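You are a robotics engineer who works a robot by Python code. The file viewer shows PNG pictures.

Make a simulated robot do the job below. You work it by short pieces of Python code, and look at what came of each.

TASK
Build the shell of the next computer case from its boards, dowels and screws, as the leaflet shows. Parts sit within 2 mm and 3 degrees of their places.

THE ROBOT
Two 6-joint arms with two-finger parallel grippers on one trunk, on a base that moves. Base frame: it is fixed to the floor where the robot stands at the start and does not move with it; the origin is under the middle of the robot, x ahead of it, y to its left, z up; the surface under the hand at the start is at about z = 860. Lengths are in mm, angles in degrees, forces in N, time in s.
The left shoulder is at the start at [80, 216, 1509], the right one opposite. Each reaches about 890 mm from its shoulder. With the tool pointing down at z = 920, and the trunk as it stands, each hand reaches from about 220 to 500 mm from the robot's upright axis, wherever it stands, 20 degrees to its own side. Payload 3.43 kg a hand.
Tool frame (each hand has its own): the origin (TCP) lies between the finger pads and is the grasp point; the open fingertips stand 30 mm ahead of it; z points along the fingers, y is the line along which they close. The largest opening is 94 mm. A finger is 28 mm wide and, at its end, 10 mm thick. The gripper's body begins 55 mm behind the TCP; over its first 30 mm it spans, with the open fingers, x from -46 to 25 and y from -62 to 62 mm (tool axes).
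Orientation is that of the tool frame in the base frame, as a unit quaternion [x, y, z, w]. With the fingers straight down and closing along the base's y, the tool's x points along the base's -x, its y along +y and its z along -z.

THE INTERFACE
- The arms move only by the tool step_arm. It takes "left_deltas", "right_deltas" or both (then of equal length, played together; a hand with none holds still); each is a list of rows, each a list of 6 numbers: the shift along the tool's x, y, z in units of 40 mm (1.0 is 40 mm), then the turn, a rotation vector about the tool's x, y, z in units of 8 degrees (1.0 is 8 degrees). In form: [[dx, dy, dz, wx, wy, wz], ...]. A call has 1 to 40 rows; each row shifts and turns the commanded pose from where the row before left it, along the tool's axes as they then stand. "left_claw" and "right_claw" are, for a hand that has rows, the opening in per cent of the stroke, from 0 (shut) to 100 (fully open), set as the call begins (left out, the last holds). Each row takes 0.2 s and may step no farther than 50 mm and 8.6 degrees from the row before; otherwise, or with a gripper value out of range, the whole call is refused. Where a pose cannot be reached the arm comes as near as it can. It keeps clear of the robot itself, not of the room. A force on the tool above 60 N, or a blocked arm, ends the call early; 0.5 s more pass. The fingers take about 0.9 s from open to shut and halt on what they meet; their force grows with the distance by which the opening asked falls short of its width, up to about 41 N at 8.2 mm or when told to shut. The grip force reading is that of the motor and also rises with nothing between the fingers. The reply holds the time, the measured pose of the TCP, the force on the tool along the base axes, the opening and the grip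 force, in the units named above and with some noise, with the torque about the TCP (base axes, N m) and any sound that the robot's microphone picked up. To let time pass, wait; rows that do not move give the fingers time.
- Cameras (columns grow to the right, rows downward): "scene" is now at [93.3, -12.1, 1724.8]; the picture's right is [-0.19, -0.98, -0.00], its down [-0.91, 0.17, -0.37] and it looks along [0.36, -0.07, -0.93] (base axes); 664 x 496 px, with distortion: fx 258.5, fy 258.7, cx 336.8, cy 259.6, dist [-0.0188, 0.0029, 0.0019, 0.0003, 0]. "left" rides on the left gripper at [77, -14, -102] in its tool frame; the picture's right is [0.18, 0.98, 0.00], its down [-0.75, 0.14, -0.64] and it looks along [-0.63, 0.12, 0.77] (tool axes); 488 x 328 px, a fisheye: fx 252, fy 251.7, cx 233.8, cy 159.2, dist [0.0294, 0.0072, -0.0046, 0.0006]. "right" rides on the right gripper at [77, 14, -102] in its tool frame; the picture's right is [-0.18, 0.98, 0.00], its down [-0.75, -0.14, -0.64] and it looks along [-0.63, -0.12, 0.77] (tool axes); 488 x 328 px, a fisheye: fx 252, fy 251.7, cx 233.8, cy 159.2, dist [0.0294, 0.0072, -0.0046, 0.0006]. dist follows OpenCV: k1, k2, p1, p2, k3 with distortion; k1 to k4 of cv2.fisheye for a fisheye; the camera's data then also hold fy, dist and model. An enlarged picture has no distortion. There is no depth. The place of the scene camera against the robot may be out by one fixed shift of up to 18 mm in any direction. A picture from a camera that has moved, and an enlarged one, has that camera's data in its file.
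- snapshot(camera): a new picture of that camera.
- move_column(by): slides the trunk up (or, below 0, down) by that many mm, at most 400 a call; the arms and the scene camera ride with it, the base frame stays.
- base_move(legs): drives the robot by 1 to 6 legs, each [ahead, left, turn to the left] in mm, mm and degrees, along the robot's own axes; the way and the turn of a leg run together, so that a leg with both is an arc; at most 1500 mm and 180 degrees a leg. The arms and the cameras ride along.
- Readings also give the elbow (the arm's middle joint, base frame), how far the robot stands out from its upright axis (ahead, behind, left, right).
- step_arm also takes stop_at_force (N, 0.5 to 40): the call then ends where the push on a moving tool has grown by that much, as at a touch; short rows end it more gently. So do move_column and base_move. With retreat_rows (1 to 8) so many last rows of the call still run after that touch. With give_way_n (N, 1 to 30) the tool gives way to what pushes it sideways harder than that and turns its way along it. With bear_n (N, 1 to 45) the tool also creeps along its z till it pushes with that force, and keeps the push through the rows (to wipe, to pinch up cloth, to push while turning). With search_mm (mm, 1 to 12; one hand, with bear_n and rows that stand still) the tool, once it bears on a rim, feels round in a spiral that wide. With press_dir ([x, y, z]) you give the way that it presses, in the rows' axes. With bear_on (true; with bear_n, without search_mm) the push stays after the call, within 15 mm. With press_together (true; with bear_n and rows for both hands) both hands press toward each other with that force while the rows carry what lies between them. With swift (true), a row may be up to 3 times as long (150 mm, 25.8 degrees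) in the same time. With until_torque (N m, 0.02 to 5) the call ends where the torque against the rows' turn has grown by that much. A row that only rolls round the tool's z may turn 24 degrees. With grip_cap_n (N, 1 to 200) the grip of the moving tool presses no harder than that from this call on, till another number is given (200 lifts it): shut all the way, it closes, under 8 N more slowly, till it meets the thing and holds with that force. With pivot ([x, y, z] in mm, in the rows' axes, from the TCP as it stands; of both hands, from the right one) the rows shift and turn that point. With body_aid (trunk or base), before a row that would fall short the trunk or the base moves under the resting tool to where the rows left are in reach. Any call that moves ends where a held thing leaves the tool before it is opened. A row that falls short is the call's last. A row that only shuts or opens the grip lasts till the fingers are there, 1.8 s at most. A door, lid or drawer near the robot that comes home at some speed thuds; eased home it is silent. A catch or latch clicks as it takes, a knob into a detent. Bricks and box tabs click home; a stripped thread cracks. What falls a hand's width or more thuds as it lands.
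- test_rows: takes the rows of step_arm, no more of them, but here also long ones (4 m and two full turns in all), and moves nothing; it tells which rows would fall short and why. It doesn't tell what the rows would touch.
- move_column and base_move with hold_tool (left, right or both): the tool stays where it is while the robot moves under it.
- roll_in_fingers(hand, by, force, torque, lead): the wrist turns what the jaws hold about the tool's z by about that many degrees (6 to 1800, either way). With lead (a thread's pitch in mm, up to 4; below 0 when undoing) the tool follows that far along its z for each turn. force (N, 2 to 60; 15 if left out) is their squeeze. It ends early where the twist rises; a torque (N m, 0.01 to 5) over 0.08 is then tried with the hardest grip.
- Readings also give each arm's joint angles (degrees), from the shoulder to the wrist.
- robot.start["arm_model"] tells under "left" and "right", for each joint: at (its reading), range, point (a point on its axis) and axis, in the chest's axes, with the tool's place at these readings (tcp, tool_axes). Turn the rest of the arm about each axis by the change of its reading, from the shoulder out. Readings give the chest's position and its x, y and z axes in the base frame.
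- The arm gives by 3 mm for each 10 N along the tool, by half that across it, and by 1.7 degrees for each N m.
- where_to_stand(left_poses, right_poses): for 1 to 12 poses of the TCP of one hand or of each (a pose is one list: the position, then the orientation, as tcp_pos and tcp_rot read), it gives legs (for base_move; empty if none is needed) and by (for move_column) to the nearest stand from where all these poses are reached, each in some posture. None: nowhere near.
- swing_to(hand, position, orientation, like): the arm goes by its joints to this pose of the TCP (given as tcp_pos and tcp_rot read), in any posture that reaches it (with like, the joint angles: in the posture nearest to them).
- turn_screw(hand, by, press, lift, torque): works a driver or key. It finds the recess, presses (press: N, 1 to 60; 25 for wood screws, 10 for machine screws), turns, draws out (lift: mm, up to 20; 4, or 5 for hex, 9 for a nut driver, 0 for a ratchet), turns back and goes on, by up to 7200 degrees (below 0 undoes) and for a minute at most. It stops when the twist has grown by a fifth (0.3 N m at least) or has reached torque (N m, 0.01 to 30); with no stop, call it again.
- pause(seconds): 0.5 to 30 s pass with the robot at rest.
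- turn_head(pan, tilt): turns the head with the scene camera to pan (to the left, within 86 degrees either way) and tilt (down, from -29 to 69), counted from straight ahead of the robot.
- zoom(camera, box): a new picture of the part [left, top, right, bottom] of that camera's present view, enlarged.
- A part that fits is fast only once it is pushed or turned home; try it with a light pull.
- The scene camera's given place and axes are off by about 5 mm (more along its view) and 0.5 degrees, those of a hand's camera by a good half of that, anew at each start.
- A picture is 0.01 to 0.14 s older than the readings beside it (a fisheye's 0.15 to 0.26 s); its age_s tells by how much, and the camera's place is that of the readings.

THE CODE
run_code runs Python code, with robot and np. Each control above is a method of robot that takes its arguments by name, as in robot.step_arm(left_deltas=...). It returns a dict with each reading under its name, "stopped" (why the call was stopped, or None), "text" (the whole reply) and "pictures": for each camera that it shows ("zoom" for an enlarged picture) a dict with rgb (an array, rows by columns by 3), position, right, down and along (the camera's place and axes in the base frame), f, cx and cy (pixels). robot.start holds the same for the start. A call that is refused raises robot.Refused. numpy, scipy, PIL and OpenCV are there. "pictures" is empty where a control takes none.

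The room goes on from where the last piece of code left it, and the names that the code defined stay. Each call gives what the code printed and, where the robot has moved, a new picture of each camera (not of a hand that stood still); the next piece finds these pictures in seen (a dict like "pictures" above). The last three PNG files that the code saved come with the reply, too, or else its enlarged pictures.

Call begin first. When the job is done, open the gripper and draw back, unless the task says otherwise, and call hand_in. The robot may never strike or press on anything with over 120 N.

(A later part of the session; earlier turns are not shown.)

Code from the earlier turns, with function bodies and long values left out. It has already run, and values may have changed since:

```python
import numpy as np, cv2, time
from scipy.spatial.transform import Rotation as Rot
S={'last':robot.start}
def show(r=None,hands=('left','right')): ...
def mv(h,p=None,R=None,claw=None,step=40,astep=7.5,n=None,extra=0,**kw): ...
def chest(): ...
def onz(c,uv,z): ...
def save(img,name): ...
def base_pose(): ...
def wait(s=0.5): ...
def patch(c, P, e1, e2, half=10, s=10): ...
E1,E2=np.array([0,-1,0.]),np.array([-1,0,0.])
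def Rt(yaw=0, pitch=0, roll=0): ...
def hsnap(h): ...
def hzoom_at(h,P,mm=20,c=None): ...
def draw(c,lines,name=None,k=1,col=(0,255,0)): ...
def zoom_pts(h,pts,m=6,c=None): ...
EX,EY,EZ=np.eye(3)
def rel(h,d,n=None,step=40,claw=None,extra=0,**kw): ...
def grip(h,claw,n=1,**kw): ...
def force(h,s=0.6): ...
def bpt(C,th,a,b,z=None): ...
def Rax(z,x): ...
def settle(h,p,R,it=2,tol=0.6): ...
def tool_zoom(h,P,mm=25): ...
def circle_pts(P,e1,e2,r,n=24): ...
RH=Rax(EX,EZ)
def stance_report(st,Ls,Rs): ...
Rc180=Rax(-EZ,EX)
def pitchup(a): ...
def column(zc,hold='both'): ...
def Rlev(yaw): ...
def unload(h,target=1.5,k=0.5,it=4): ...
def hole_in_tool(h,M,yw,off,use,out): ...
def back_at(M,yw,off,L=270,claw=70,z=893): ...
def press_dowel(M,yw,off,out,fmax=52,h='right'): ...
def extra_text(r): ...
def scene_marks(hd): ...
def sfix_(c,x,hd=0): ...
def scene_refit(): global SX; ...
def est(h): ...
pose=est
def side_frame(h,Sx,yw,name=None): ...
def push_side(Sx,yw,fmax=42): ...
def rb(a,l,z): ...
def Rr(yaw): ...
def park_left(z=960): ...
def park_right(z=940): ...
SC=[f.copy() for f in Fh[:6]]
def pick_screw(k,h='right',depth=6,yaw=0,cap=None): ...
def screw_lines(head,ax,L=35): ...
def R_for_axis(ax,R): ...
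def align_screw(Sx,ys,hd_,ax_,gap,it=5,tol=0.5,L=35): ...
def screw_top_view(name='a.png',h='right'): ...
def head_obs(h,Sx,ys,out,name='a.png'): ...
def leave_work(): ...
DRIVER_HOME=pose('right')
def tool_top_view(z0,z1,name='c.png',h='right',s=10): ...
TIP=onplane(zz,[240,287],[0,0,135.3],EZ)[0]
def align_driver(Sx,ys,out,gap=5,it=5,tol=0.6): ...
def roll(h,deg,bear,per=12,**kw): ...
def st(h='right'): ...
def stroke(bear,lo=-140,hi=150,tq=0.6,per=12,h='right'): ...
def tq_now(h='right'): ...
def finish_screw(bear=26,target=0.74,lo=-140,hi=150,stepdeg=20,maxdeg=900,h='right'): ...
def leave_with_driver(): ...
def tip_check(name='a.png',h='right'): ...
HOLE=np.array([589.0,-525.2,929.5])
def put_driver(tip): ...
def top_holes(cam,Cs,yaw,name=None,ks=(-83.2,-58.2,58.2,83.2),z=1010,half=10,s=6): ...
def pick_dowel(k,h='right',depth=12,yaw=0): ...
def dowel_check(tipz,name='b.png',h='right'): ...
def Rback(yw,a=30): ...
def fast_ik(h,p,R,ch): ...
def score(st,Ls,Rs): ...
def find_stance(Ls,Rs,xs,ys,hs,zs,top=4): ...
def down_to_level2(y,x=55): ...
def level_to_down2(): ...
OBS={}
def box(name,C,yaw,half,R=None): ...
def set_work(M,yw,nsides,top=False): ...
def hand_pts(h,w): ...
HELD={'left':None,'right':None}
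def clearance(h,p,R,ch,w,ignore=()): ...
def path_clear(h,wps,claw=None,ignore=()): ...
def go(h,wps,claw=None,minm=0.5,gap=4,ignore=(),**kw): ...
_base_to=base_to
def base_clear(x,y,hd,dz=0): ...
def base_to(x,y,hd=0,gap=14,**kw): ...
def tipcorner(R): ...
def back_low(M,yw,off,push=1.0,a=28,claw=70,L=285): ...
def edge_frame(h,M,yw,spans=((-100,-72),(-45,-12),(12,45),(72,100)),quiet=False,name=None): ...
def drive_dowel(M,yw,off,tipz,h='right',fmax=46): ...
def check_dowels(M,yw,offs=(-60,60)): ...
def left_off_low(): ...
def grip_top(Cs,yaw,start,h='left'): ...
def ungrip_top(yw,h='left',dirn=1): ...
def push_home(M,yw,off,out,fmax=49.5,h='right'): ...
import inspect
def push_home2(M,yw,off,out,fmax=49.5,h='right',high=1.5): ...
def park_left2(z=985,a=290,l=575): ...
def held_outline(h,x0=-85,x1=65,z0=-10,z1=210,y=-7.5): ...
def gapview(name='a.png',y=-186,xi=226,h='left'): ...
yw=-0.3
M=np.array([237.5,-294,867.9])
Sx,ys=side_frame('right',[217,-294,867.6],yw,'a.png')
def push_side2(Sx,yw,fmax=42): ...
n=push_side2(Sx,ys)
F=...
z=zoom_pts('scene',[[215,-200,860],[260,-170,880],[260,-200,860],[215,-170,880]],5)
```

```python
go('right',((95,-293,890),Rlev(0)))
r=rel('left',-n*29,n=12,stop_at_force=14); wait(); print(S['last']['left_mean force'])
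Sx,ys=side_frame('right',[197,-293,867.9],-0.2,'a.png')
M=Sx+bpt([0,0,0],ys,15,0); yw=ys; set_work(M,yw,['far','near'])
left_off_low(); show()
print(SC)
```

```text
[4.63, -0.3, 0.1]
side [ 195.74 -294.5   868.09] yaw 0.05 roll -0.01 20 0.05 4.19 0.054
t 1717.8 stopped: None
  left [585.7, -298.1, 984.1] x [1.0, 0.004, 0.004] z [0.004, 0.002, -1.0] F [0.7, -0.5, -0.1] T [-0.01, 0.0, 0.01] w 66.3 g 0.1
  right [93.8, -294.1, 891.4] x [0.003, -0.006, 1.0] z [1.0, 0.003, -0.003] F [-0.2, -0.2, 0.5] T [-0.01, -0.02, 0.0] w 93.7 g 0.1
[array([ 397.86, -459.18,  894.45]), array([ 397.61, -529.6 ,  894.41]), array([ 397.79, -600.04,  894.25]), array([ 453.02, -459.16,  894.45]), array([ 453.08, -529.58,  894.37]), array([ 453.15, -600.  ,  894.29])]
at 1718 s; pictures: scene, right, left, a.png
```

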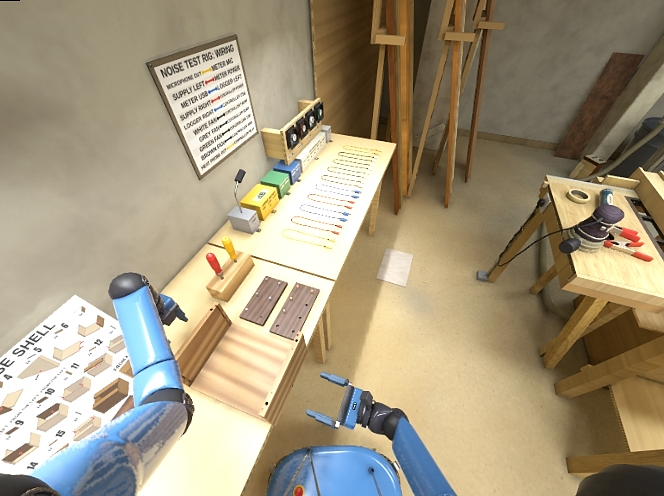

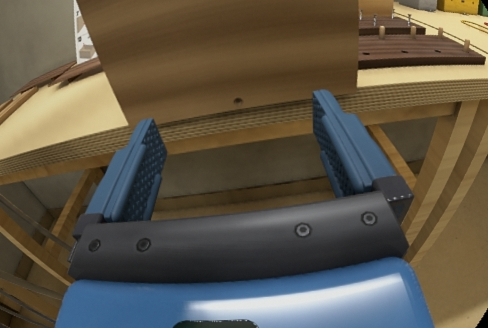

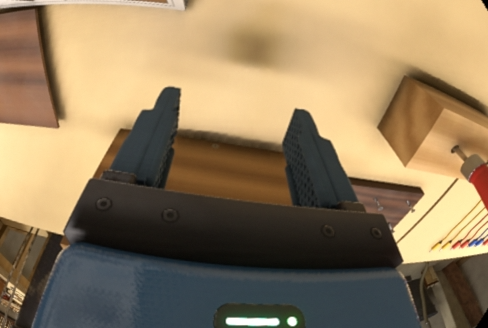

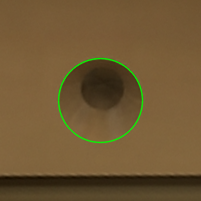

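```python
import heapq
def body_pts():
    c,C=chest(); out=[]
    for h in('left','right'):
        p,R=pose(h); X=p+R.apply(hand_pts(h,S['last'][h+'_width'])); rad=np.zeros(len(X))
        if HELD[h] is not None: Y=p+R.apply(HELD[h]); X=np.vstack([X,Y]); rad=np.r_[rad,np.zeros(len(Y))]
        E=np.array(S['last'][h+'_elbow']); W=p-205*R.apply(EZ); X=np.vstack([X,np.linspace(E,W,9)]); rad=np.r_[rad,np.linspace(62,48,9)]
        out.append((X,rad))
    X=np.vstack([o[0] for o in out]); rad=np.r_[out[0][1],out[1][1]]
    x,y,hd=base_pose(); return Rot.from_euler('z',-hd,degrees=True).apply(X-[x,y,0]),rad
def pts_clear(X,rad,ignore=()):
    best=(1e9,None)
    for k,(C,Rb,hs) in OBS.items():
        if k in ignore: continue
        d=np.abs((X-C)@Rb.as_matrix())-hs; sd=np.linalg.norm(np.maximum(d,0),axis=1)+np.minimum(d.max(1),0)-rad
        if sd.min()<best[0]: best=(float(sd.min()),k)
    return best
def plan_base(goal,gap=22,xr=(-260,-25),yr=(-480,215)):
    B,rad=body_pts(); s0=tuple(base_pose()); cache={}
    def cl(s):
        k=tuple(np.round(s,1))
        if k not in cache:
            a=np.radians(s[2]); X=B@np.array([[np.cos(a),np.sin(a),0],[-np.sin(a),np.cos(a),0],[0,0,1]])+[s[0],s[1],0]
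            cache[k]=pts_clear(X,rad,('bench',))[0]
        return cache[k]
    g=min(gap,cl(s0)-1,cl(goal)-1)
    def ok(a,b):
        n=max(2,int(max(np.hypot(b[0]-a[0],b[1]-a[1])/14,abs(b[2]-a[2])/1.3))+1)
        return all(cl(np.array(a)+(np.array(b)-np.array(a))*f)>=g for f in np.linspace(0,1,n))
    xs=np.arange(xr[0],xr[1]+1,47); ys=np.arange(yr[0],yr[1]+1,58); cands=[]
    P=[(s0[0],s0[1]),(goal[0],goal[1])]+[(x,y) for x in xs for y in ys]
    for p in P: cands.append((np.hypot(p[0]-s0[0],p[1]-s0[1])+np.hypot(p[0]-goal[0],p[1]-goal[1]),[(p[0],p[1],s0[2]),(p[0],p[1],goal[2]),tuple(goal)]))
    hm=(s0[2]+goal[2])/2
    for p in P:
        for q in P:
            cands.append((150+np.hypot(p[0]-s0[0],p[1]-s0[1])+np.hypot(p[0]-q[0],p[1]-q[1])+np.hypot(q[0]-goal[0],q[1]-goal[1]),[(p[0],p[1],s0[2]),(p[0],p[1],hm),(q[0],q[1],hm),(q[0],q[1],goal[2]),tuple(goal)]))
    cands.sort(key=lambda c:c[0]); okc={}
    def ok2(a,b):
        if (a,b) not in okc: okc[(a,b)]=cl(b)>=g and ok(a,b)
        return okc[(a,b)]
    for cost,seq in cands[:3000]:
        if all(ok2(a,b) for a,b in zip([s0]+seq[:-1],seq)): return seq,g
    raise RuntimeError('no base path; start %.1f goal %.1f'%(cl(s0),cl(goal)))
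def drive(x,y,hd,gap=22,ming=12):
    seq,g=plan_base((x,y,hd),gap); assert g>=ming,g
    print('path',[tuple(np.round(s).tolist()) for s in seq],round(g,1))
    for s in seq:
        b=base_pose()
        if np.hypot(s[0]-b[0],s[1]-b[1])>9 or abs(s[2]-b[2])>1.2:
            _base_to(*s)
            if S['last']['stopped']: raise RuntimeError('base stopped')
box('sidetable',[-100,800,600],0,[300,265,420])
go('left',[((590,-170,988),Rc180),((590,-125,990),Rt(-130)),((585,-90,990),Rt(-60,5)),park_left2()])
level_to_down2(); go('right',[(rb(335,-200,940),Rr(-10)),(rb(330,-300,940),Rr(0))],claw=22)
drive(-30,-190,-25); column(1495); show()
```

```text
path [(-25.0, -74.0, -69.0), (-25, -74, -25), (-30, -190, -25)] 22
base [-25.9 -74.1 -69.5] [-24.2, -72.7, -69.5]
base [-24.8 -73.  -25.1] [-25.6, -71.4, -25.2]
base [ -30.9 -192.6  -25.1] [-30.0, -191.5, -25.1]
column [-29.7, -190.1, 1495.1] None 
t 1743.9 stopped: None
  left [474.0, 205.1, 984.4] x [-0.759, -0.53, -0.378] z [0.311, 0.215, -0.926] F [0.7, 0.6, 0.2] T [-0.03, -0.01, 0.0] w 66.3 g 0.0
  right [141.2, -602.4, 940.7] x [-0.906, 0.424, -0.003] z [0.001, -0.004, -1.0] F [-0.2, 0.0, 1.1] T [0.01, 0.0, -0.02] w 21.0 g 0.1
at 1744 s; pictures: scene, right, left
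```

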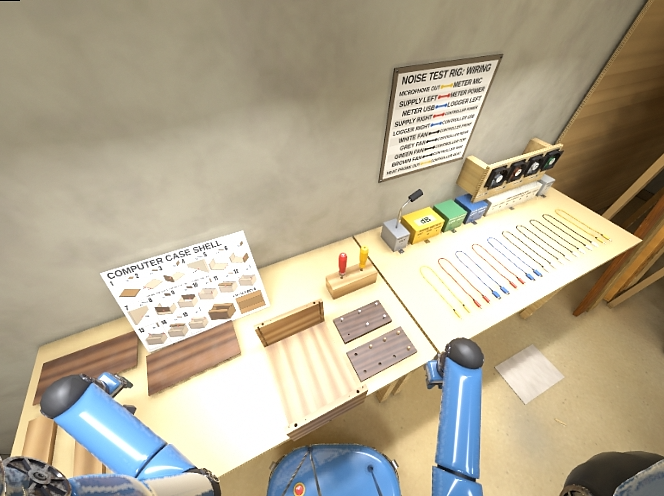

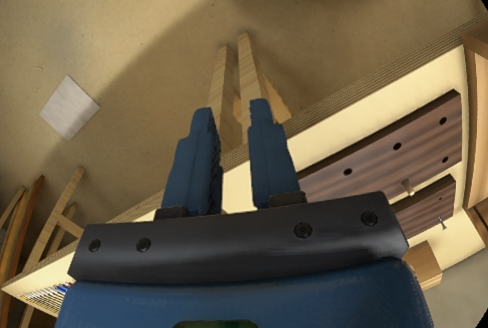

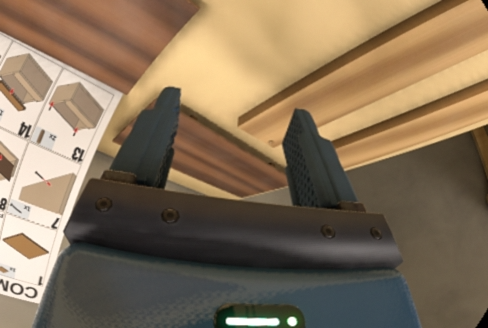

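```python
go('right',((300,-560,950),Rt(0)))
o=pick_screw(1)
screw_top_view('a.png'); zz=tool_zoom('right',[0,0,42],25); draw(zz,[[[0,0,24],[0,0,59]],circle_pts([0,0,24],EX,EY,3.85)],'b.png',1.3);
```

```text
offset [  0.07  -0.06 -24.41] 3.96 0.072
  grip right 6.4 41.0  
  F [-0.06 -0.23  0.74]
t 1757.1 stopped: None
  right [398.3, -530.3, 972.0] x [-1.0, 0.004, -0.004] z [0.004, -0.002, -1.0] F [0.1, 0.7, -0.9] T [0.01, 0.03, 0.01] w 6.4 g 40.8
at 1757 s; pictures: scene, right, a.png, b.png
```

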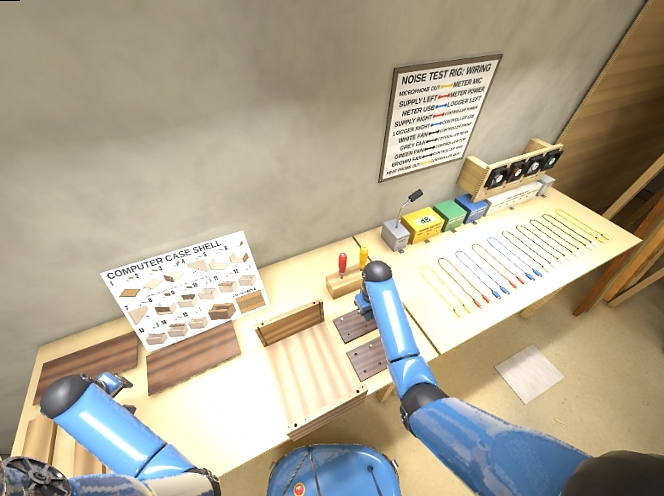

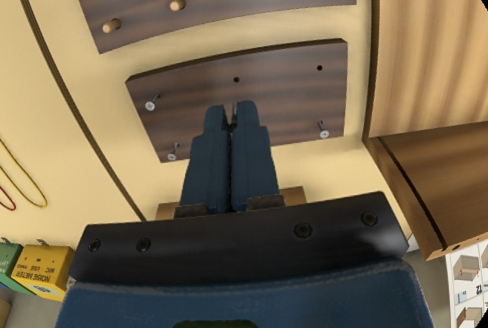

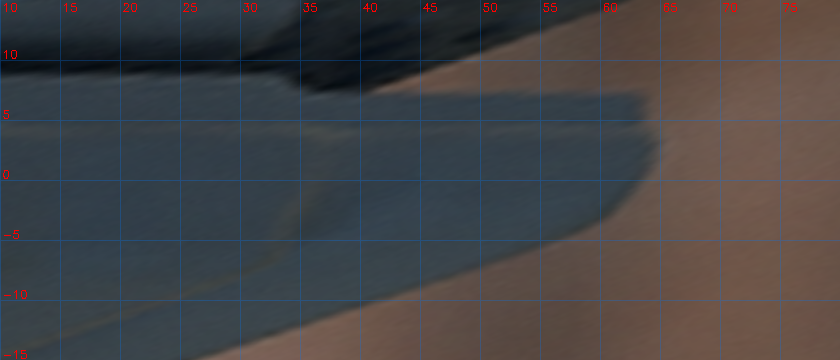

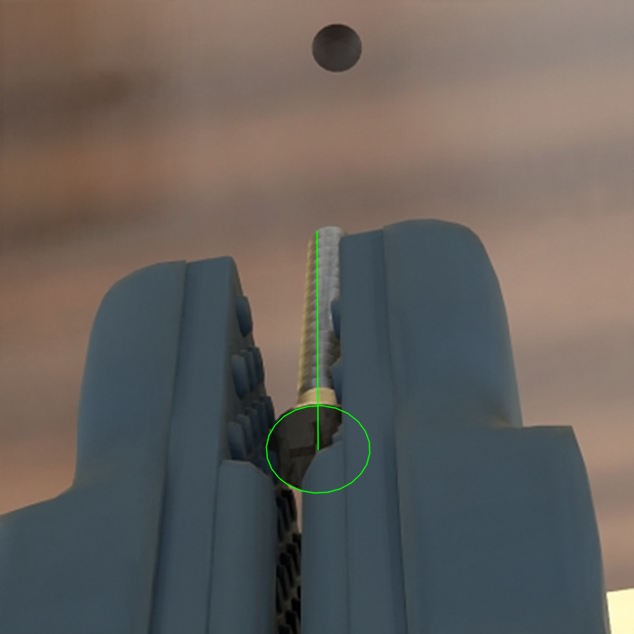

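```python
Rs=[((115,-294.5,868),RH),((160,-294.5,868),RH),((35,-294.5,868),RH),((70,-294.5,868),RH)]
Ls=[((522,-295,896),Rback(0,28)),((554,-295,936),Rback(0,22)),((582,-295,981),Rc180)]
stS=find_stance(Ls,Rs,range(-70,-24,15),range(-40,80,15),range(-81,-60,3),(1450,1465,1480,1495))
stance_report(stS,Ls,Rs)
HELD['right']=np.array([[0,0,45],[0,0,60.]])
go('right',[((300,-570,965),Rt(-10)),(rb(330,-300,950),Rr(0))])
drive(*stS[:3]); column(stS[3]); show()
```

```text
[10.4, -40.0, -10.0, -69.0, 1480.0]
   [10.4, -25.0, 5.0, -69.0, 1480.0]
   [10.3, -25.0, 20.0, -72.0, 1480.0]
   [10.2, -25.0, -25.0, -69.0, 1495.0]
(-40, -10, -69, 1480)
   l [522, -295, 896] [([35, 30, 46, 15, -100, -147], 15)] wrist(robot) [502.0, 512.0]
   l [554, -295, 936] [([36, 30, 56, 12, -105, -146], 10)] wrist(robot) [506.0, 524.0]
   l [582, -295, 981] [([33, 22, 80, 0, -102, -144], 13)] wrist(robot) [489.0, 479.0]
   r [115.0, -294.0, 868.0] [([-22, -9, 55, 123, -61, 37], 41), ([-22, -9, 55, -57, 61, -143], 29)] wrist(robot) [248.0, -149.0]
   r [160.0, -294.0, 868.0] [([-31, -4, 50, 131, -56, 33], 33), ([-31, -4, 50, -49, 56, -147], 25)] wrist(robot) [264.0, -107.0]
   r [35.0, -294.0, 868.0] [([3, -15, 59, 103, -78, 43], 37), ([3, -15, 59, -77, 78, -137], 35)] wrist(robot) [219.0, -223.0]
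   r [70.0, -294.0, 868.0] [([-9, -13, 58, 112, -69, 41], 46), ([-9, -13, 58, -68, 69, -139], 33)] wrist(robot) [232.0, -191.0]
path [(-25.0, -74.0, -25.0), (-25, -74, -69), (-40, -10, -69)] 22
base [-23.3 -73.8 -25.1] [-25.1, -76.0, -25.1]
base [-25.8 -74.4 -69.4] [-25.1, -75.5, -69.2]
base [-40.9  -4.3 -69.4] [-39.5, -7.2, -69.4]
column [-40.1, -8.3, 1480.0] None 
t 1768.5 stopped: None
  left [597.1, -77.7, 983.7] x [-0.912, 0.154, -0.38] z [0.374, -0.065, -0.925] F [0.1, -0.7, -0.7] T [0.02, -0.02, -0.01] w 66.3 g 0.1
  right [-205.5, -422.8, 949.8] x [-0.348, 0.938, -0.003] z [0.003, -0.002, -1.0] F [-0.5, 0.2, 0.3] T [-0.03, 0.01, -0.01] w 6.4 g 41.1
at 1768 s; pictures: scene, right, left
```

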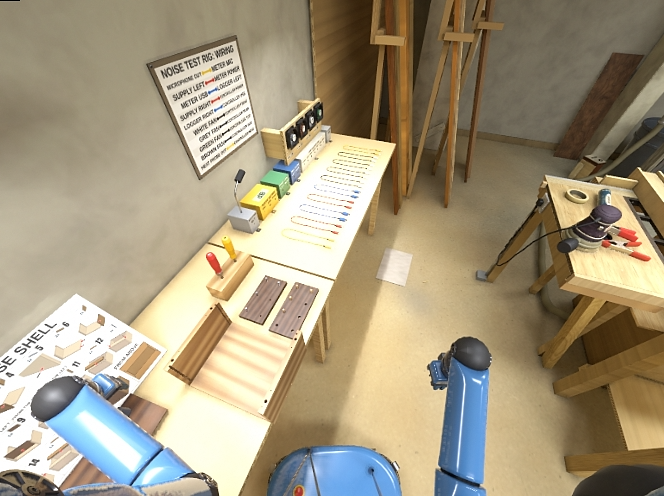

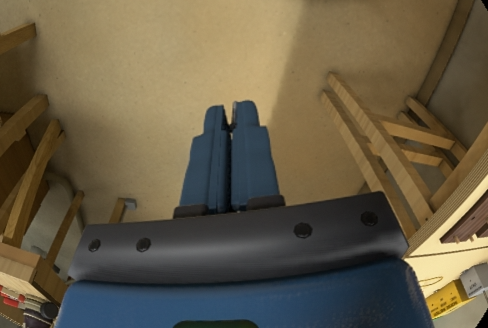

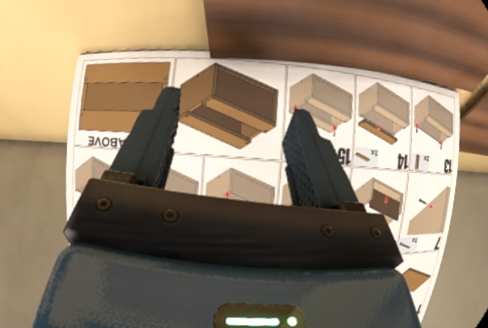

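```python
down_to_level2(-294.5,x=95)
go('right',((112,-294.5,868),Rlev(yw))); wait()
Sx,ys=side_frame('right',Sx,ys,None); M=Sx+bpt([0,0,0],ys,15,0); yw=ys
def to_back(M,yw):
    go('left',[((575,-90,990),Rt(-60,5)),((572,-130,990),Rt(-140)),((572,-180,985),Rc180),((565,-296,981),Rc180)],claw=70)
    back_low(M,yw,0,L=285)
to_back(M,yw)
screw_top_view('a.png'); zz=tool_zoom('right',[0,0,42],25); draw(zz,[[[0,0,24],[0,0,59]],circle_pts([0,0,24],EX,EY,3.85)],'b.png',1.3);
```

```text
side [ 195.65 -294.29  867.47] yaw 0.05 roll -0.03 20 0.09 4.2 0.055
backing [ 521.75 -292.77  895.73] [2.95, 0.05, -0.19]
at 1793 s; pictures: scene, right, left, a.png, b.png
```

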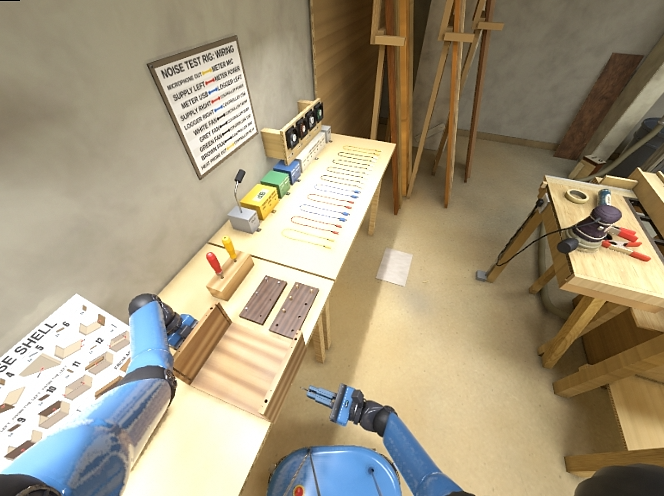

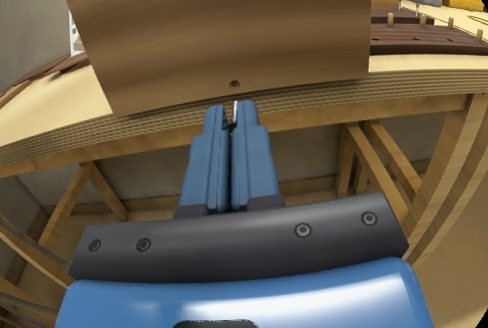

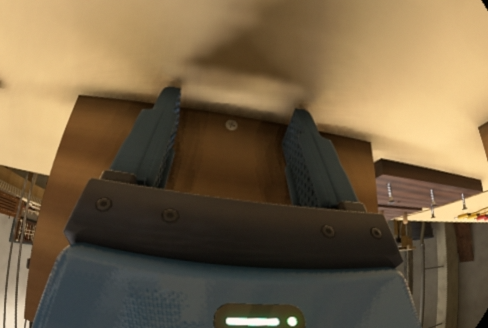

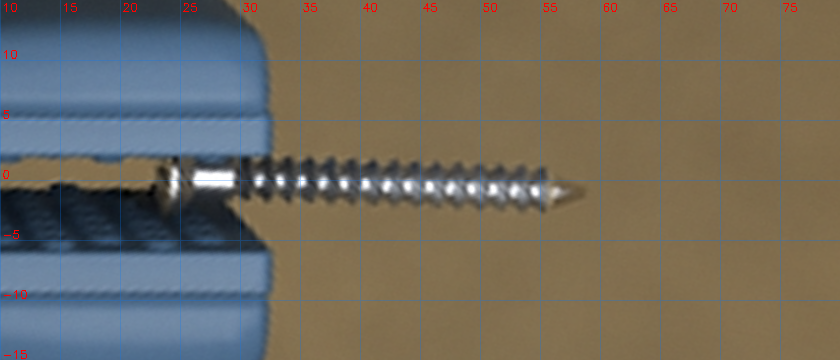

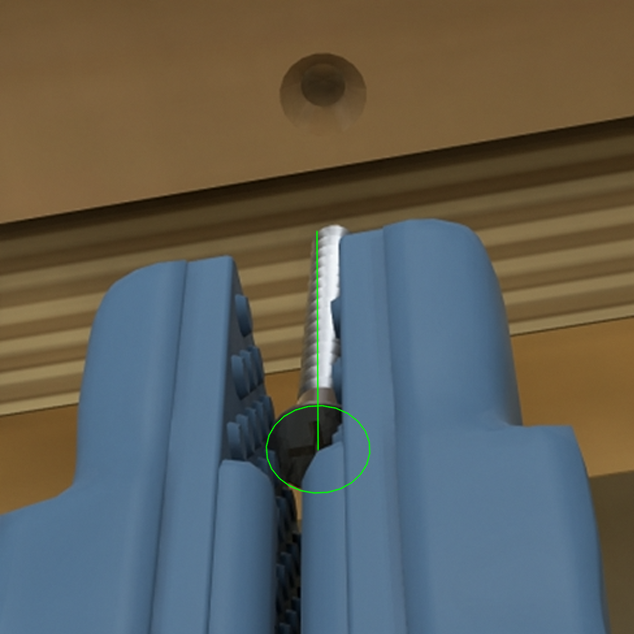

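```python
hd_=np.array([0,0.1,24.]); ax_=np.array([0.018,0.046,1]); HELD['right']=None
Sx,ys=side_frame('right',Sx,ys,None)
Sx=align_screw(Sx,ys,hd_,ax_,3)
ax=ax_/np.linalg.norm(ax_); zz=tool_zoom('right',[0,0,55],16); draw(zz,[[hd_,hd_+ax*35],circle_pts(hd_+ax*31,EX,EY,2),circle_pts(hd_+ax*38,EX,EY,4.1)],'b.png',1.3); screw_top_view('a.png');
```

```text
side [ 195.35 -293.82  867.99] yaw 0.0 roll -0.03 20 0.05 4.2 0.054
side [ 195.29 -294.18  868.46] yaw 0.07 roll -0.1 20 0.2 4.2 0.049
   err [-0.02  0.87 -0.48] axis [ 1. -0.  0.]
side [ 195.26 -294.24  868.49] yaw -0.0 roll -0.08 20 0.2 4.2 0.047
   err [-0.01  0.81 -0.41] axis [ 1. -0.  0.]
side [ 194.88 -294.07  868.4 ] yaw 0.02 roll 0.02 20 0.12 4.2 0.05
   err [-0.15 -0.53  0.13] axis [ 1. -0.  0.]
side [ 195.02 -294.31  868.58] yaw -0.04 roll -0.07 20 0.35 4.2 0.05
   err [-0.19 -0.47  0.06] axis [ 1. -0.  0.]
at 1797 s; pictures: scene, right, b.png, a.png
```

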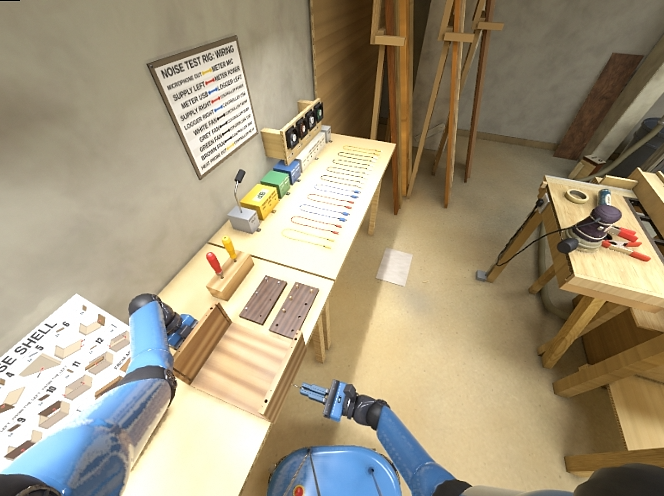

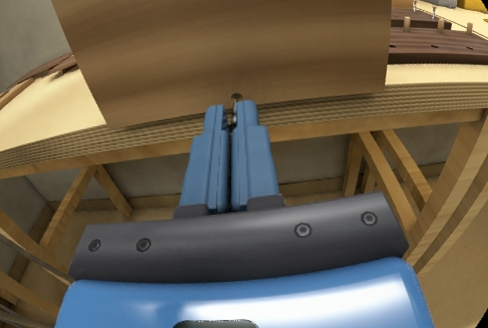

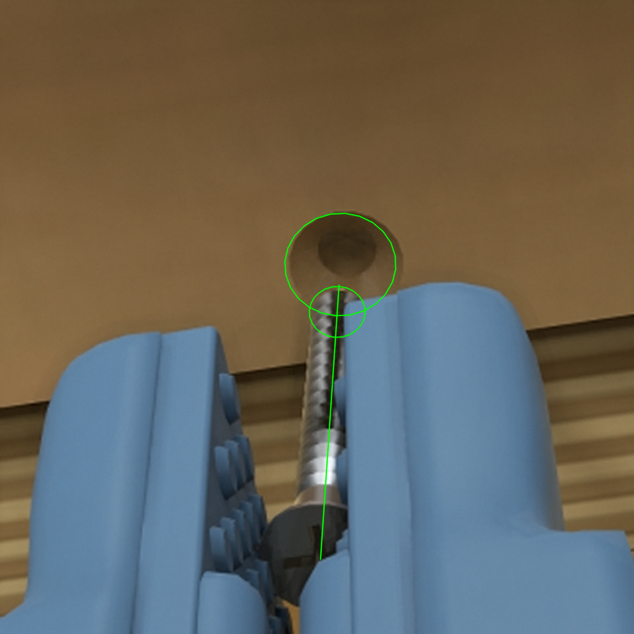

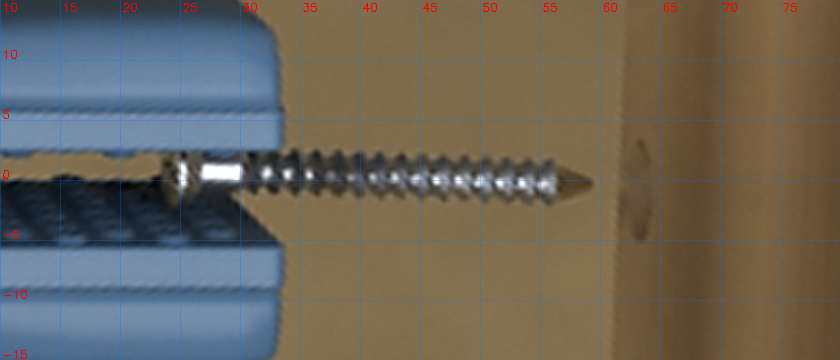

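```python
n=bpt([0,0,0],ys,1,0); tip=hd_+ax*35
def depth_(): 
    p,R=pose('right'); return (p+R.apply(tip)-Sx)@n
rel('right',[2,-0.5,0],n=2)
for i in range(14):
    r=rel('right',n*(2.5 if depth_()<13 else 1.5),n=2,extra=3,stop_at_force=7); F=np.array(r.get('right_mean force',r['right_wrist_force'])); print(round(depth_(),1),F)
    if -F@n>5 or r['stopped'] or depth_()>22: break
screw_top_view('a.png');
```

```text
1.4 [-0.35  0.06 -0.14]
4.3 [-0.3  -0.2  -0.14]
5.9 [-0.63  0.45  0.71]
7.2 [-2.85  1.01  1.14]
11.9 [ 0.06  0.27 -0.13]
13.8 [-1.1  1.3  0.5]
15.5 [-1.15  2.03  0.82]
16.4 [-1.35  1.7   0.43]
17.6 [-1.21  1.95  0.83]
18.9 [-1.08  1.77 -0.05]
19.3 [-2.07  2.17  0.37]
19.7 [-4.84  0.96  0.9 ]
19.8 [-5.11  0.59  1.23]
at 1814 s; pictures: scene, right, a.png
```

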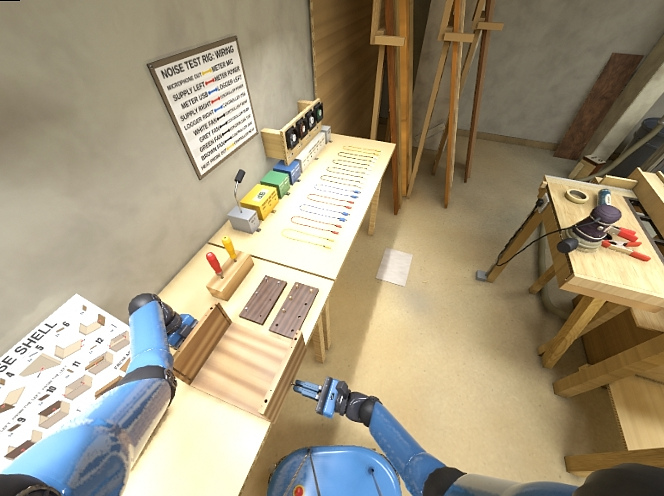

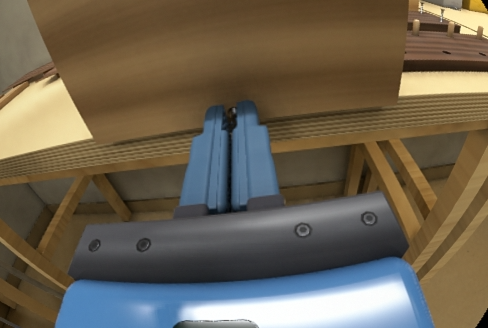

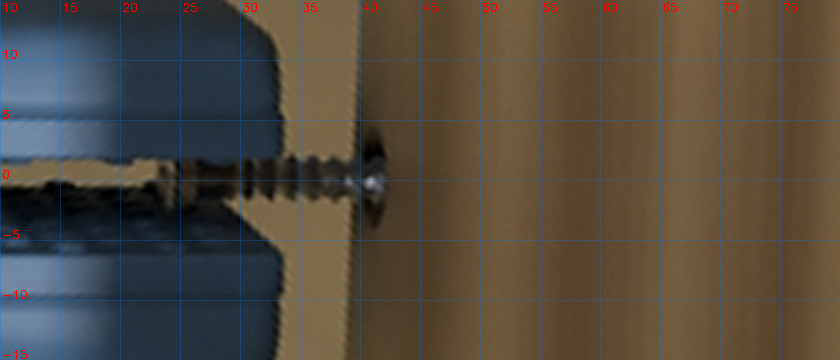

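```python
rel('right',-n*1.5+[0,0.5,0.3],n=1,extra=1); grip('right',35,2); r=rel('right',-n*45,n=8,stop_at_force=4); wait()
Sx,ys=side_frame('right',Sx,ys); o=head_obs('right',Sx,ys,17.3,'a.png')
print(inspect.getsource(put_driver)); print(HOLE,TIP)
import glob
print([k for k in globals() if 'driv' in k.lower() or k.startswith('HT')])
```

```text
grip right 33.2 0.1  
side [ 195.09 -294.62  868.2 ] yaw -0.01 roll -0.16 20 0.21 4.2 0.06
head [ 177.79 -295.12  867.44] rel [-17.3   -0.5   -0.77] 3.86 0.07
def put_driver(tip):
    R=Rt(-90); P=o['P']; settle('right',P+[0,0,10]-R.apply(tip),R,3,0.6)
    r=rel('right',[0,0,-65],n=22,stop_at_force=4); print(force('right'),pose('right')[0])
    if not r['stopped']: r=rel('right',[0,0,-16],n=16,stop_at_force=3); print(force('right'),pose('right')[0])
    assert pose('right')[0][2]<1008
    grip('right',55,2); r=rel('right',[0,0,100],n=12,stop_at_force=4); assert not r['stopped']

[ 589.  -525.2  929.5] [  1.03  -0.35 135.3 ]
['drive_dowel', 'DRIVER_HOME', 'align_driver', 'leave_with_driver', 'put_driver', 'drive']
at 1818 s; pictures: scene, right, a.png
```

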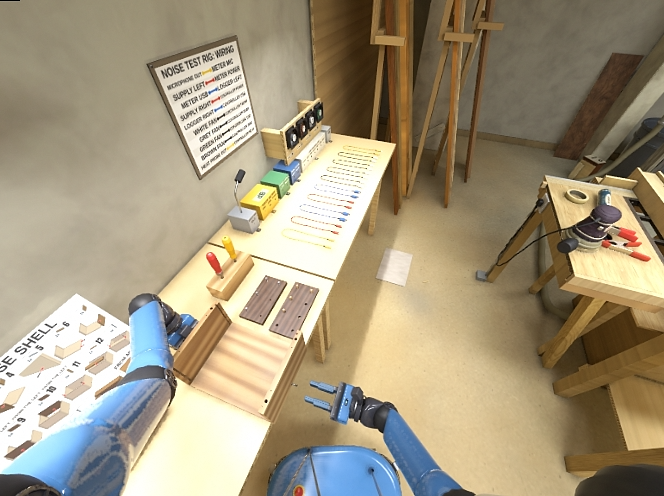

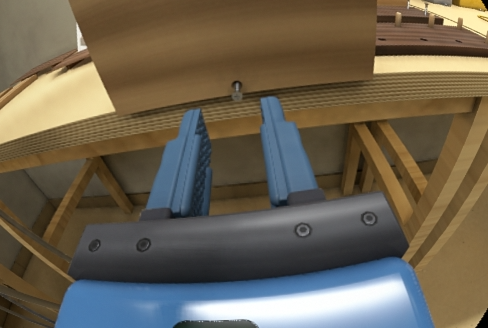

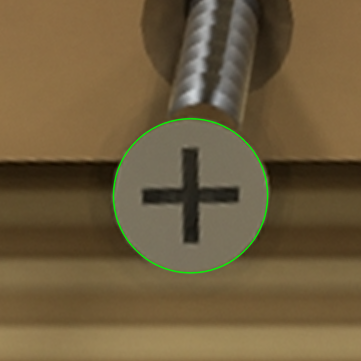

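```python
print(DRIVER_HOME)
box('screwout',[186,-294.6,868],0,[10,4,4])
def from_back():
    left_off_low(); go('left',[((572,-180,988),Rc180),((572,-130,990),Rt(-130)),((575,-90,990),Rt(-60,5)),park_left2()])
from_back()
go('right',((94,-294,885),Rlev(0))); level_to_down2(); go('right',[(rb(335,-200,940),Rr(-10)),(rb(330,-300,940),Rr(0))],claw=55)
drive(-90,-270,0); column(1505); show()
z=zoom_pts('scene',[[560,-490,920],[620,-560,1075],[560,-560,1075],[620,-490,920]],4); save(z['rgb'],'a.png')
```

```text
(array([ 590.2 , -522.54, 1001.62]), Rotation.from_matrix(array([[-0.  ,  1.  , -0.01],
                            [ 1.  ,  0.  , -0.02],
                            [-0.02, -0.01, -1.  ]])))
path [(-90.0, -270.0, -69.0), (-90, -270, 0), (-90, -270, 0)] 16.3
base [ -90.  -267.3  -69.2] [-90.7, -273.8, -69.1]
base [ -88.9 -271.7    0.5] [-90.3, -269.8, 0.5]
column [-88.9, -270.1, 1505.9] None 
t 1846.4 stopped: None
  left [197.4, 307.8, 983.2] x [-0.461, -0.807, -0.369] z [0.185, 0.319, -0.93] F [0.2, -0.3, 0.4] T [-0.02, -0.04, -0.04] w 66.3 g 0.1
  right [241.8, -566.4, 939.0] x [-1.0, -0.01, 0.002] z [-0.002, -0.006, -1.0] F [-0.3, 0.3, 0.0] T [0.0, -0.03, 0.03] w 52.2 g 0.0
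at 1846 s; pictures: scene, right, left, a.png
```

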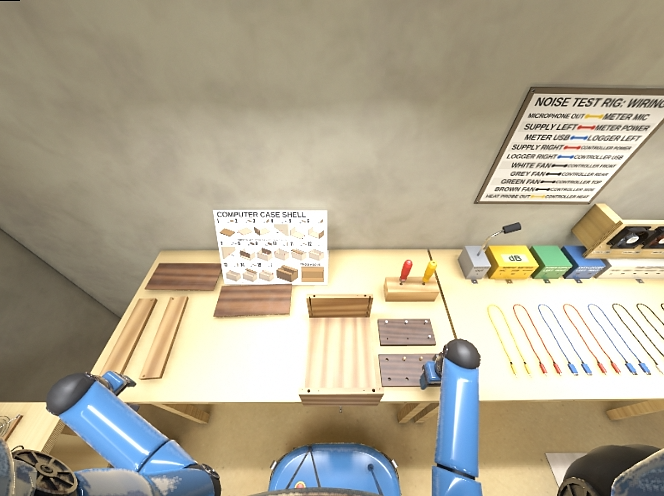

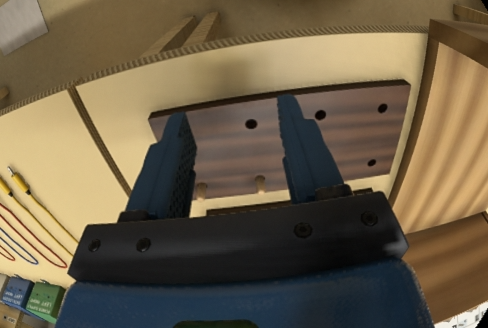

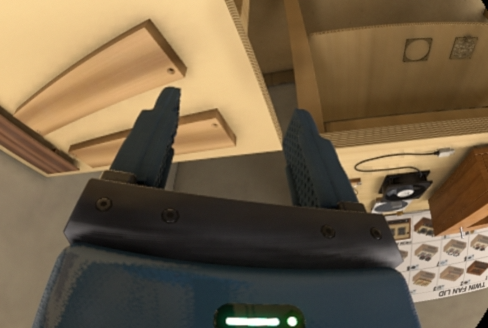

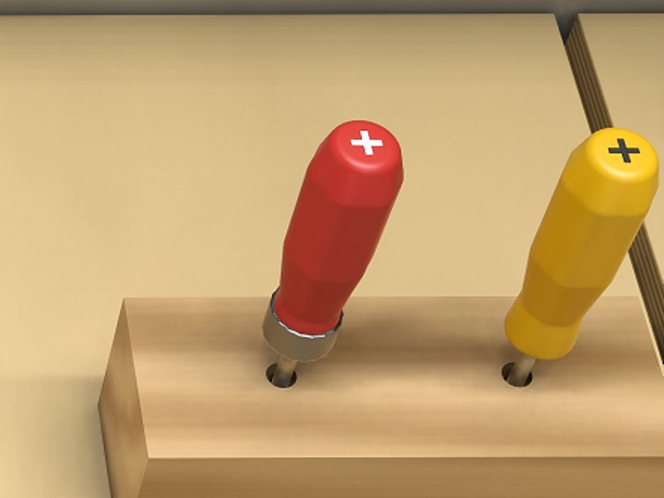

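```python
zs=z; Tp=onz(zs,(366,143),1056); print(Tp, onz(zs,(281,375),929.5))
Tp=np.ravel(Tp)
go('right',[((400,-560,1020),Rt(-30)),((500,-540,1095),Rt(-80)),((Tp[0],Tp[1],1102),Rt(-90))],claw=55); wait()
c=hsnap('right'); z=hzoom_at('right',Tp,22,c); draw(z,[[Tp]],'a.png',1.3)
im=patch(z,Tp,E1,E2,16,12); save(im,'b.png')
```

```text
[[ 593.05 -529.81 1056.  ]] [[ 588.43 -525.29  929.5 ]]
at 1851 s; pictures: scene, right, a.png, b.png
```

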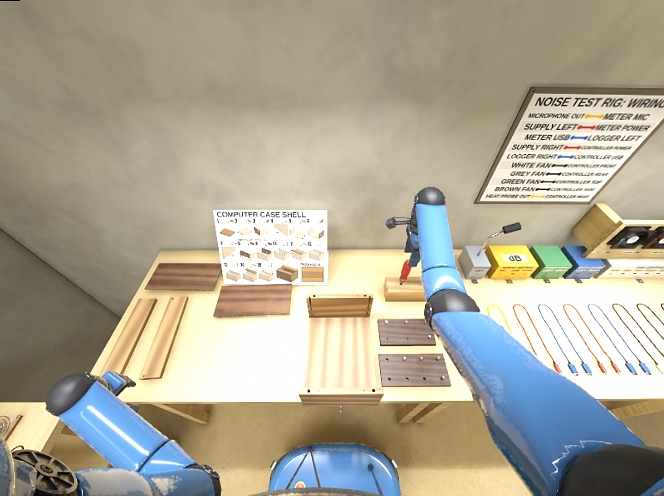

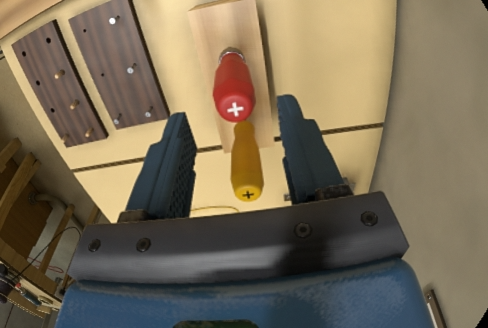

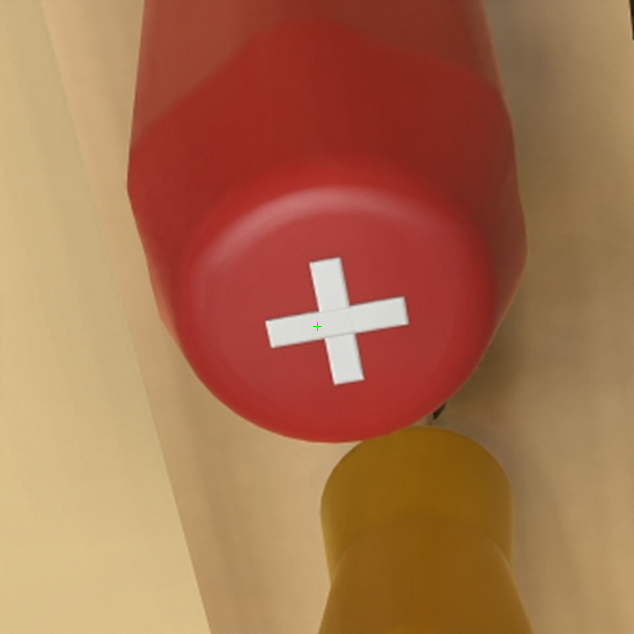

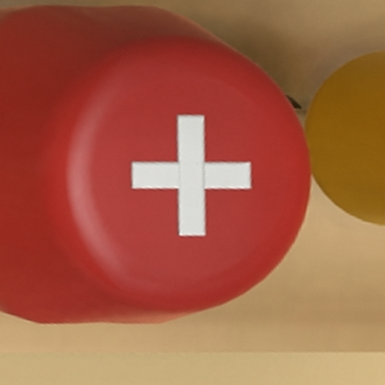

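```python
def grab_driver(Tp):
    a=np.array(Tp)-np.array([588.6,-525.2,929.5]); a/=np.linalg.norm(a); R=Rax(-a,EY)
    P0=np.array(Tp)+a*42; go('right',(P0,R),claw=55,ignore=('red',)); settle('right',P0,R,2)
    r=mv('right',Tp-a*48,R,n=18,stop_at_force=4); assert not r['stopped']
    settle('right',Tp-a*48,R,2)
    r=rel('right',-a*10,n=10,stop_at_force=3); wait(); p=pose('right')[0]; print('down',(Tp-p)@a,p,S['last']['right_mean force'])
    unload('right',1.5,0.25); grip('right',0,2); print(force('right'),S['last']['right_wrist_torque'])
    r=rel('right',a*30,n=8,stop_at_force=8); assert not r['stopped']
    r=rel('right',a*65,n=10,stop_at_force=8); assert not r['stopped']
    wait(); show(hands=['right'])
grab_driver(np.array([594.4,-529.7,1056.]))
tip_check('a.png');
```

```text
> stopped in row 10 (right hand): the force on the tool changed by as much as was asked; the commanded pose now lies on the row's line, as far along as the tool got 
down 54.748180744508346 [ 592.44 -528.16 1001.3 ] [-0.05, 0.08, 1.84]
  unloaded [0.41 0.18 1.36]
  grip right 26.8 41.3  
[-2.04  0.35  1.2 ] [-0.04, -0.05, 0.03]
t 1872.5 stopped: None
  right [598.7, -530.8, 1094.3] x [-0.005, 0.999, 0.035] z [-0.044, 0.035, -0.998] F [0.4, -0.2, -1.1] T [0.0, 0.0, -0.03] w 26.8 g 40.8
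at 1873 s; pictures: scene, right, a.png
```

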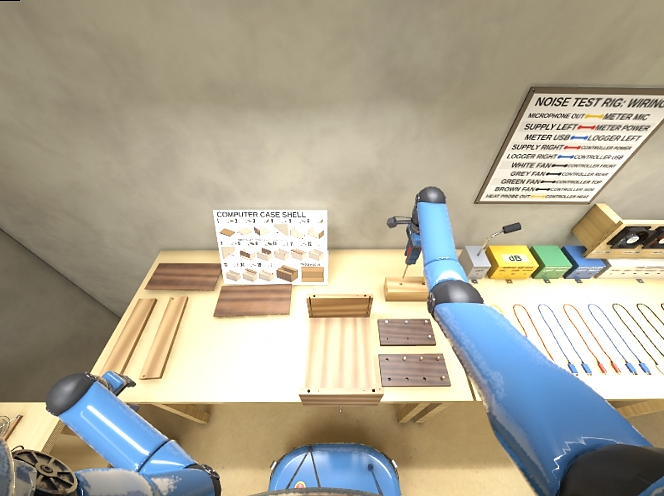

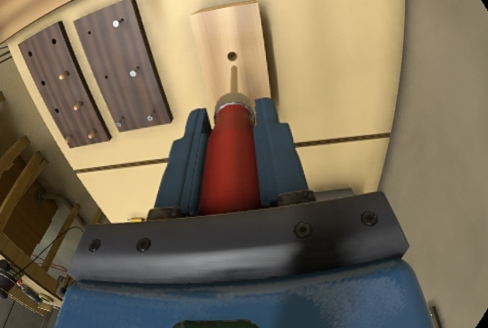

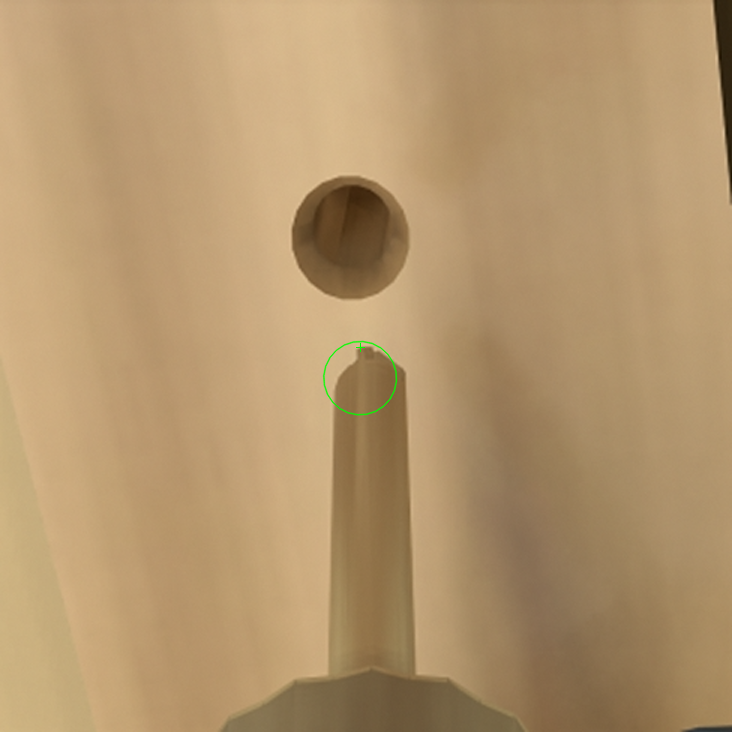

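```python
TIP=np.array([0.4,0.4,135.3]); HELD['right']=np.array([[0,0,z] for z in range(40,137,12)],float); RED=OBS.pop('red')
go('right',[((520,-545,1090),Rt(-80)),(rb(460,-400,1050),Rr(0))])
drive(*stS[:3]); column(stS[3],None); show()
go('right',[(rb(340,-280,945),Rr(-10))])
down_to_level2(-294.5,x=15)
go('right',((25,-294.5,868),Rlev(yw))); wait()
Sx,ys=side_frame('right',Sx,ys,None); M=Sx+bpt([0,0,0],ys,15,0); yw=ys
to_back(M,yw)
tool_top_view(60,150,'a.png'); tip_check('b.png');
```

```text
path [(-72.0, -248.0, 0.0), (-72, -248, -69), (-40, -10, -69)] 22
base [ -73.  -246.3    0.4] [-69.2, -252.2, 0.4]
base [ -70.6 -250.   -68.9] [-71.8, -250.8, -69.0]
base [-39.7  -9.8 -69. ] [-43.6, -9.5, -69.3]
column [-40.9, -10.3, 1480.3] None 
t 1888.1 stopped: None
  left [600.9, -77.4, 958.9] x [-0.916, 0.149, -0.372] z [0.367, -0.061, -0.928] F [0.5, -0.1, -0.1] T [0.02, -0.01, 0.02] w 66.3 g 0.1
  right [-248.6, -585.7, 1022.5] x [-0.366, 0.931, -0.002] z [-0.005, -0.004, -1.0] F [-1.3, 0.1, -0.1] T [-0.02, -0.03, 0.0] w 26.8 g 40.6
side [ 194.85 -294.93  867.88] yaw 0.1 roll 0.04 20 0.1 4.19 0.056
backing [ 521.47 -296.01  896.37] [3.98, 0.16, -0.49]
at 1913 s; pictures: scene, right, left, a.png, b.png
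```

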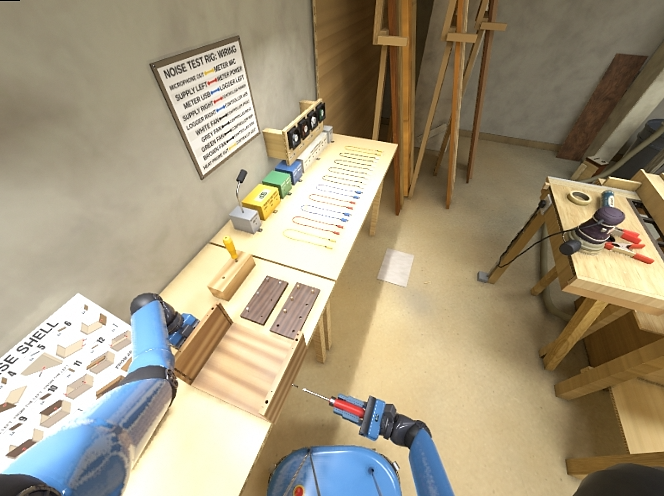

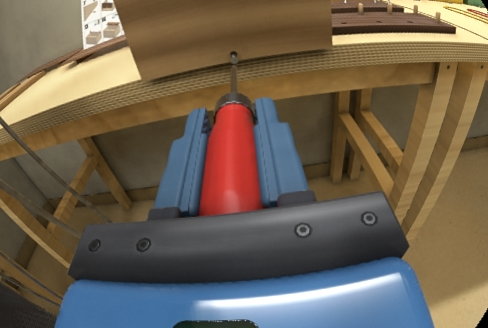

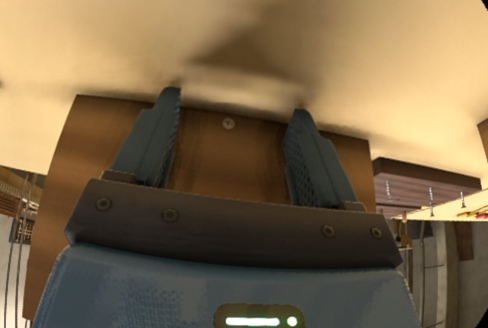

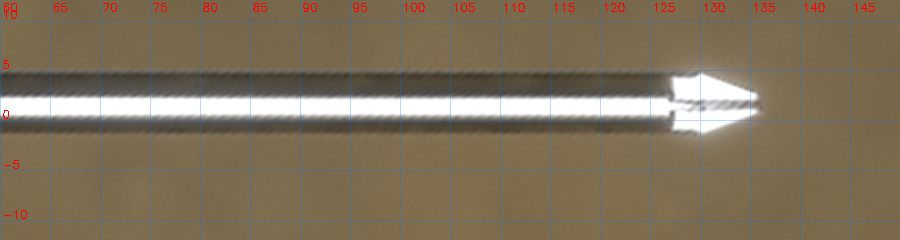

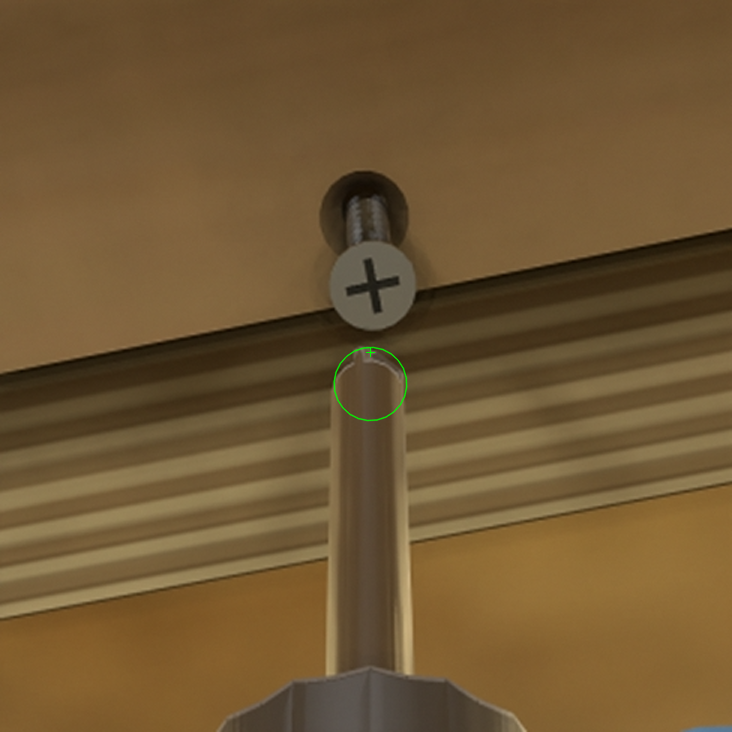

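```python
TIP=np.array([0.2,0.15,135.6]); HELD['right']=None
Sx=align_driver(Sx,ys,17.3,gap=4,tol=0.45); n=bpt([0,0,0],ys,1,0)
def tipout(): 
    p,R=pose('right'); return (Sx-(p+R.apply(TIP)))@n
for i in range(8):
    r=rel('right',n*1.8,n=2,extra=3,stop_at_force=9); F=np.array(r.get('right_mean force',r['right_wrist_force'])); print(round(tipout(),1),F)
    if -F@n>6 or r['stopped']: break
tip_check('b.png'); tool_top_view(110,165,'a.png',s=14);
```

```text
side [ 194.8  -294.52  868.85] yaw 0.12 roll -0.07 20 0.22 4.19 0.056
head [ 177.5  -295.09  868.05] rel [-17.3   -0.57  -0.79] 3.87 0.075
side [ 195.1  -294.04  868.18] yaw 0.09 roll -0.03 20 0.05 4.19 0.06
   err [-0.07  0.25 -0.86]
side [ 195.11 -294.06  868.18] yaw 0.1 roll 0.0 20 0.0 4.19 0.06
   err [-0.06  0.1  -0.83]
side [ 195.82 -294.53  868.74] yaw 0.1 roll 0.0 20 0.0 4.19 0.059
   err [ 0.06 -0.17  0.21]
20.4 [-0.05 -0.35 -0.98]
18.6 [ 0.27  0.12 -0.43]
16.8 [-0.46  0.06 -0.37]
15.1 [-0.29 -0.39  0.07]
14.9 [-4.08  0.04  0.39]
14.5 [-9.12 -0.27  0.1 ]
at 1924 s; pictures: scene, right, b.png, a.png
```

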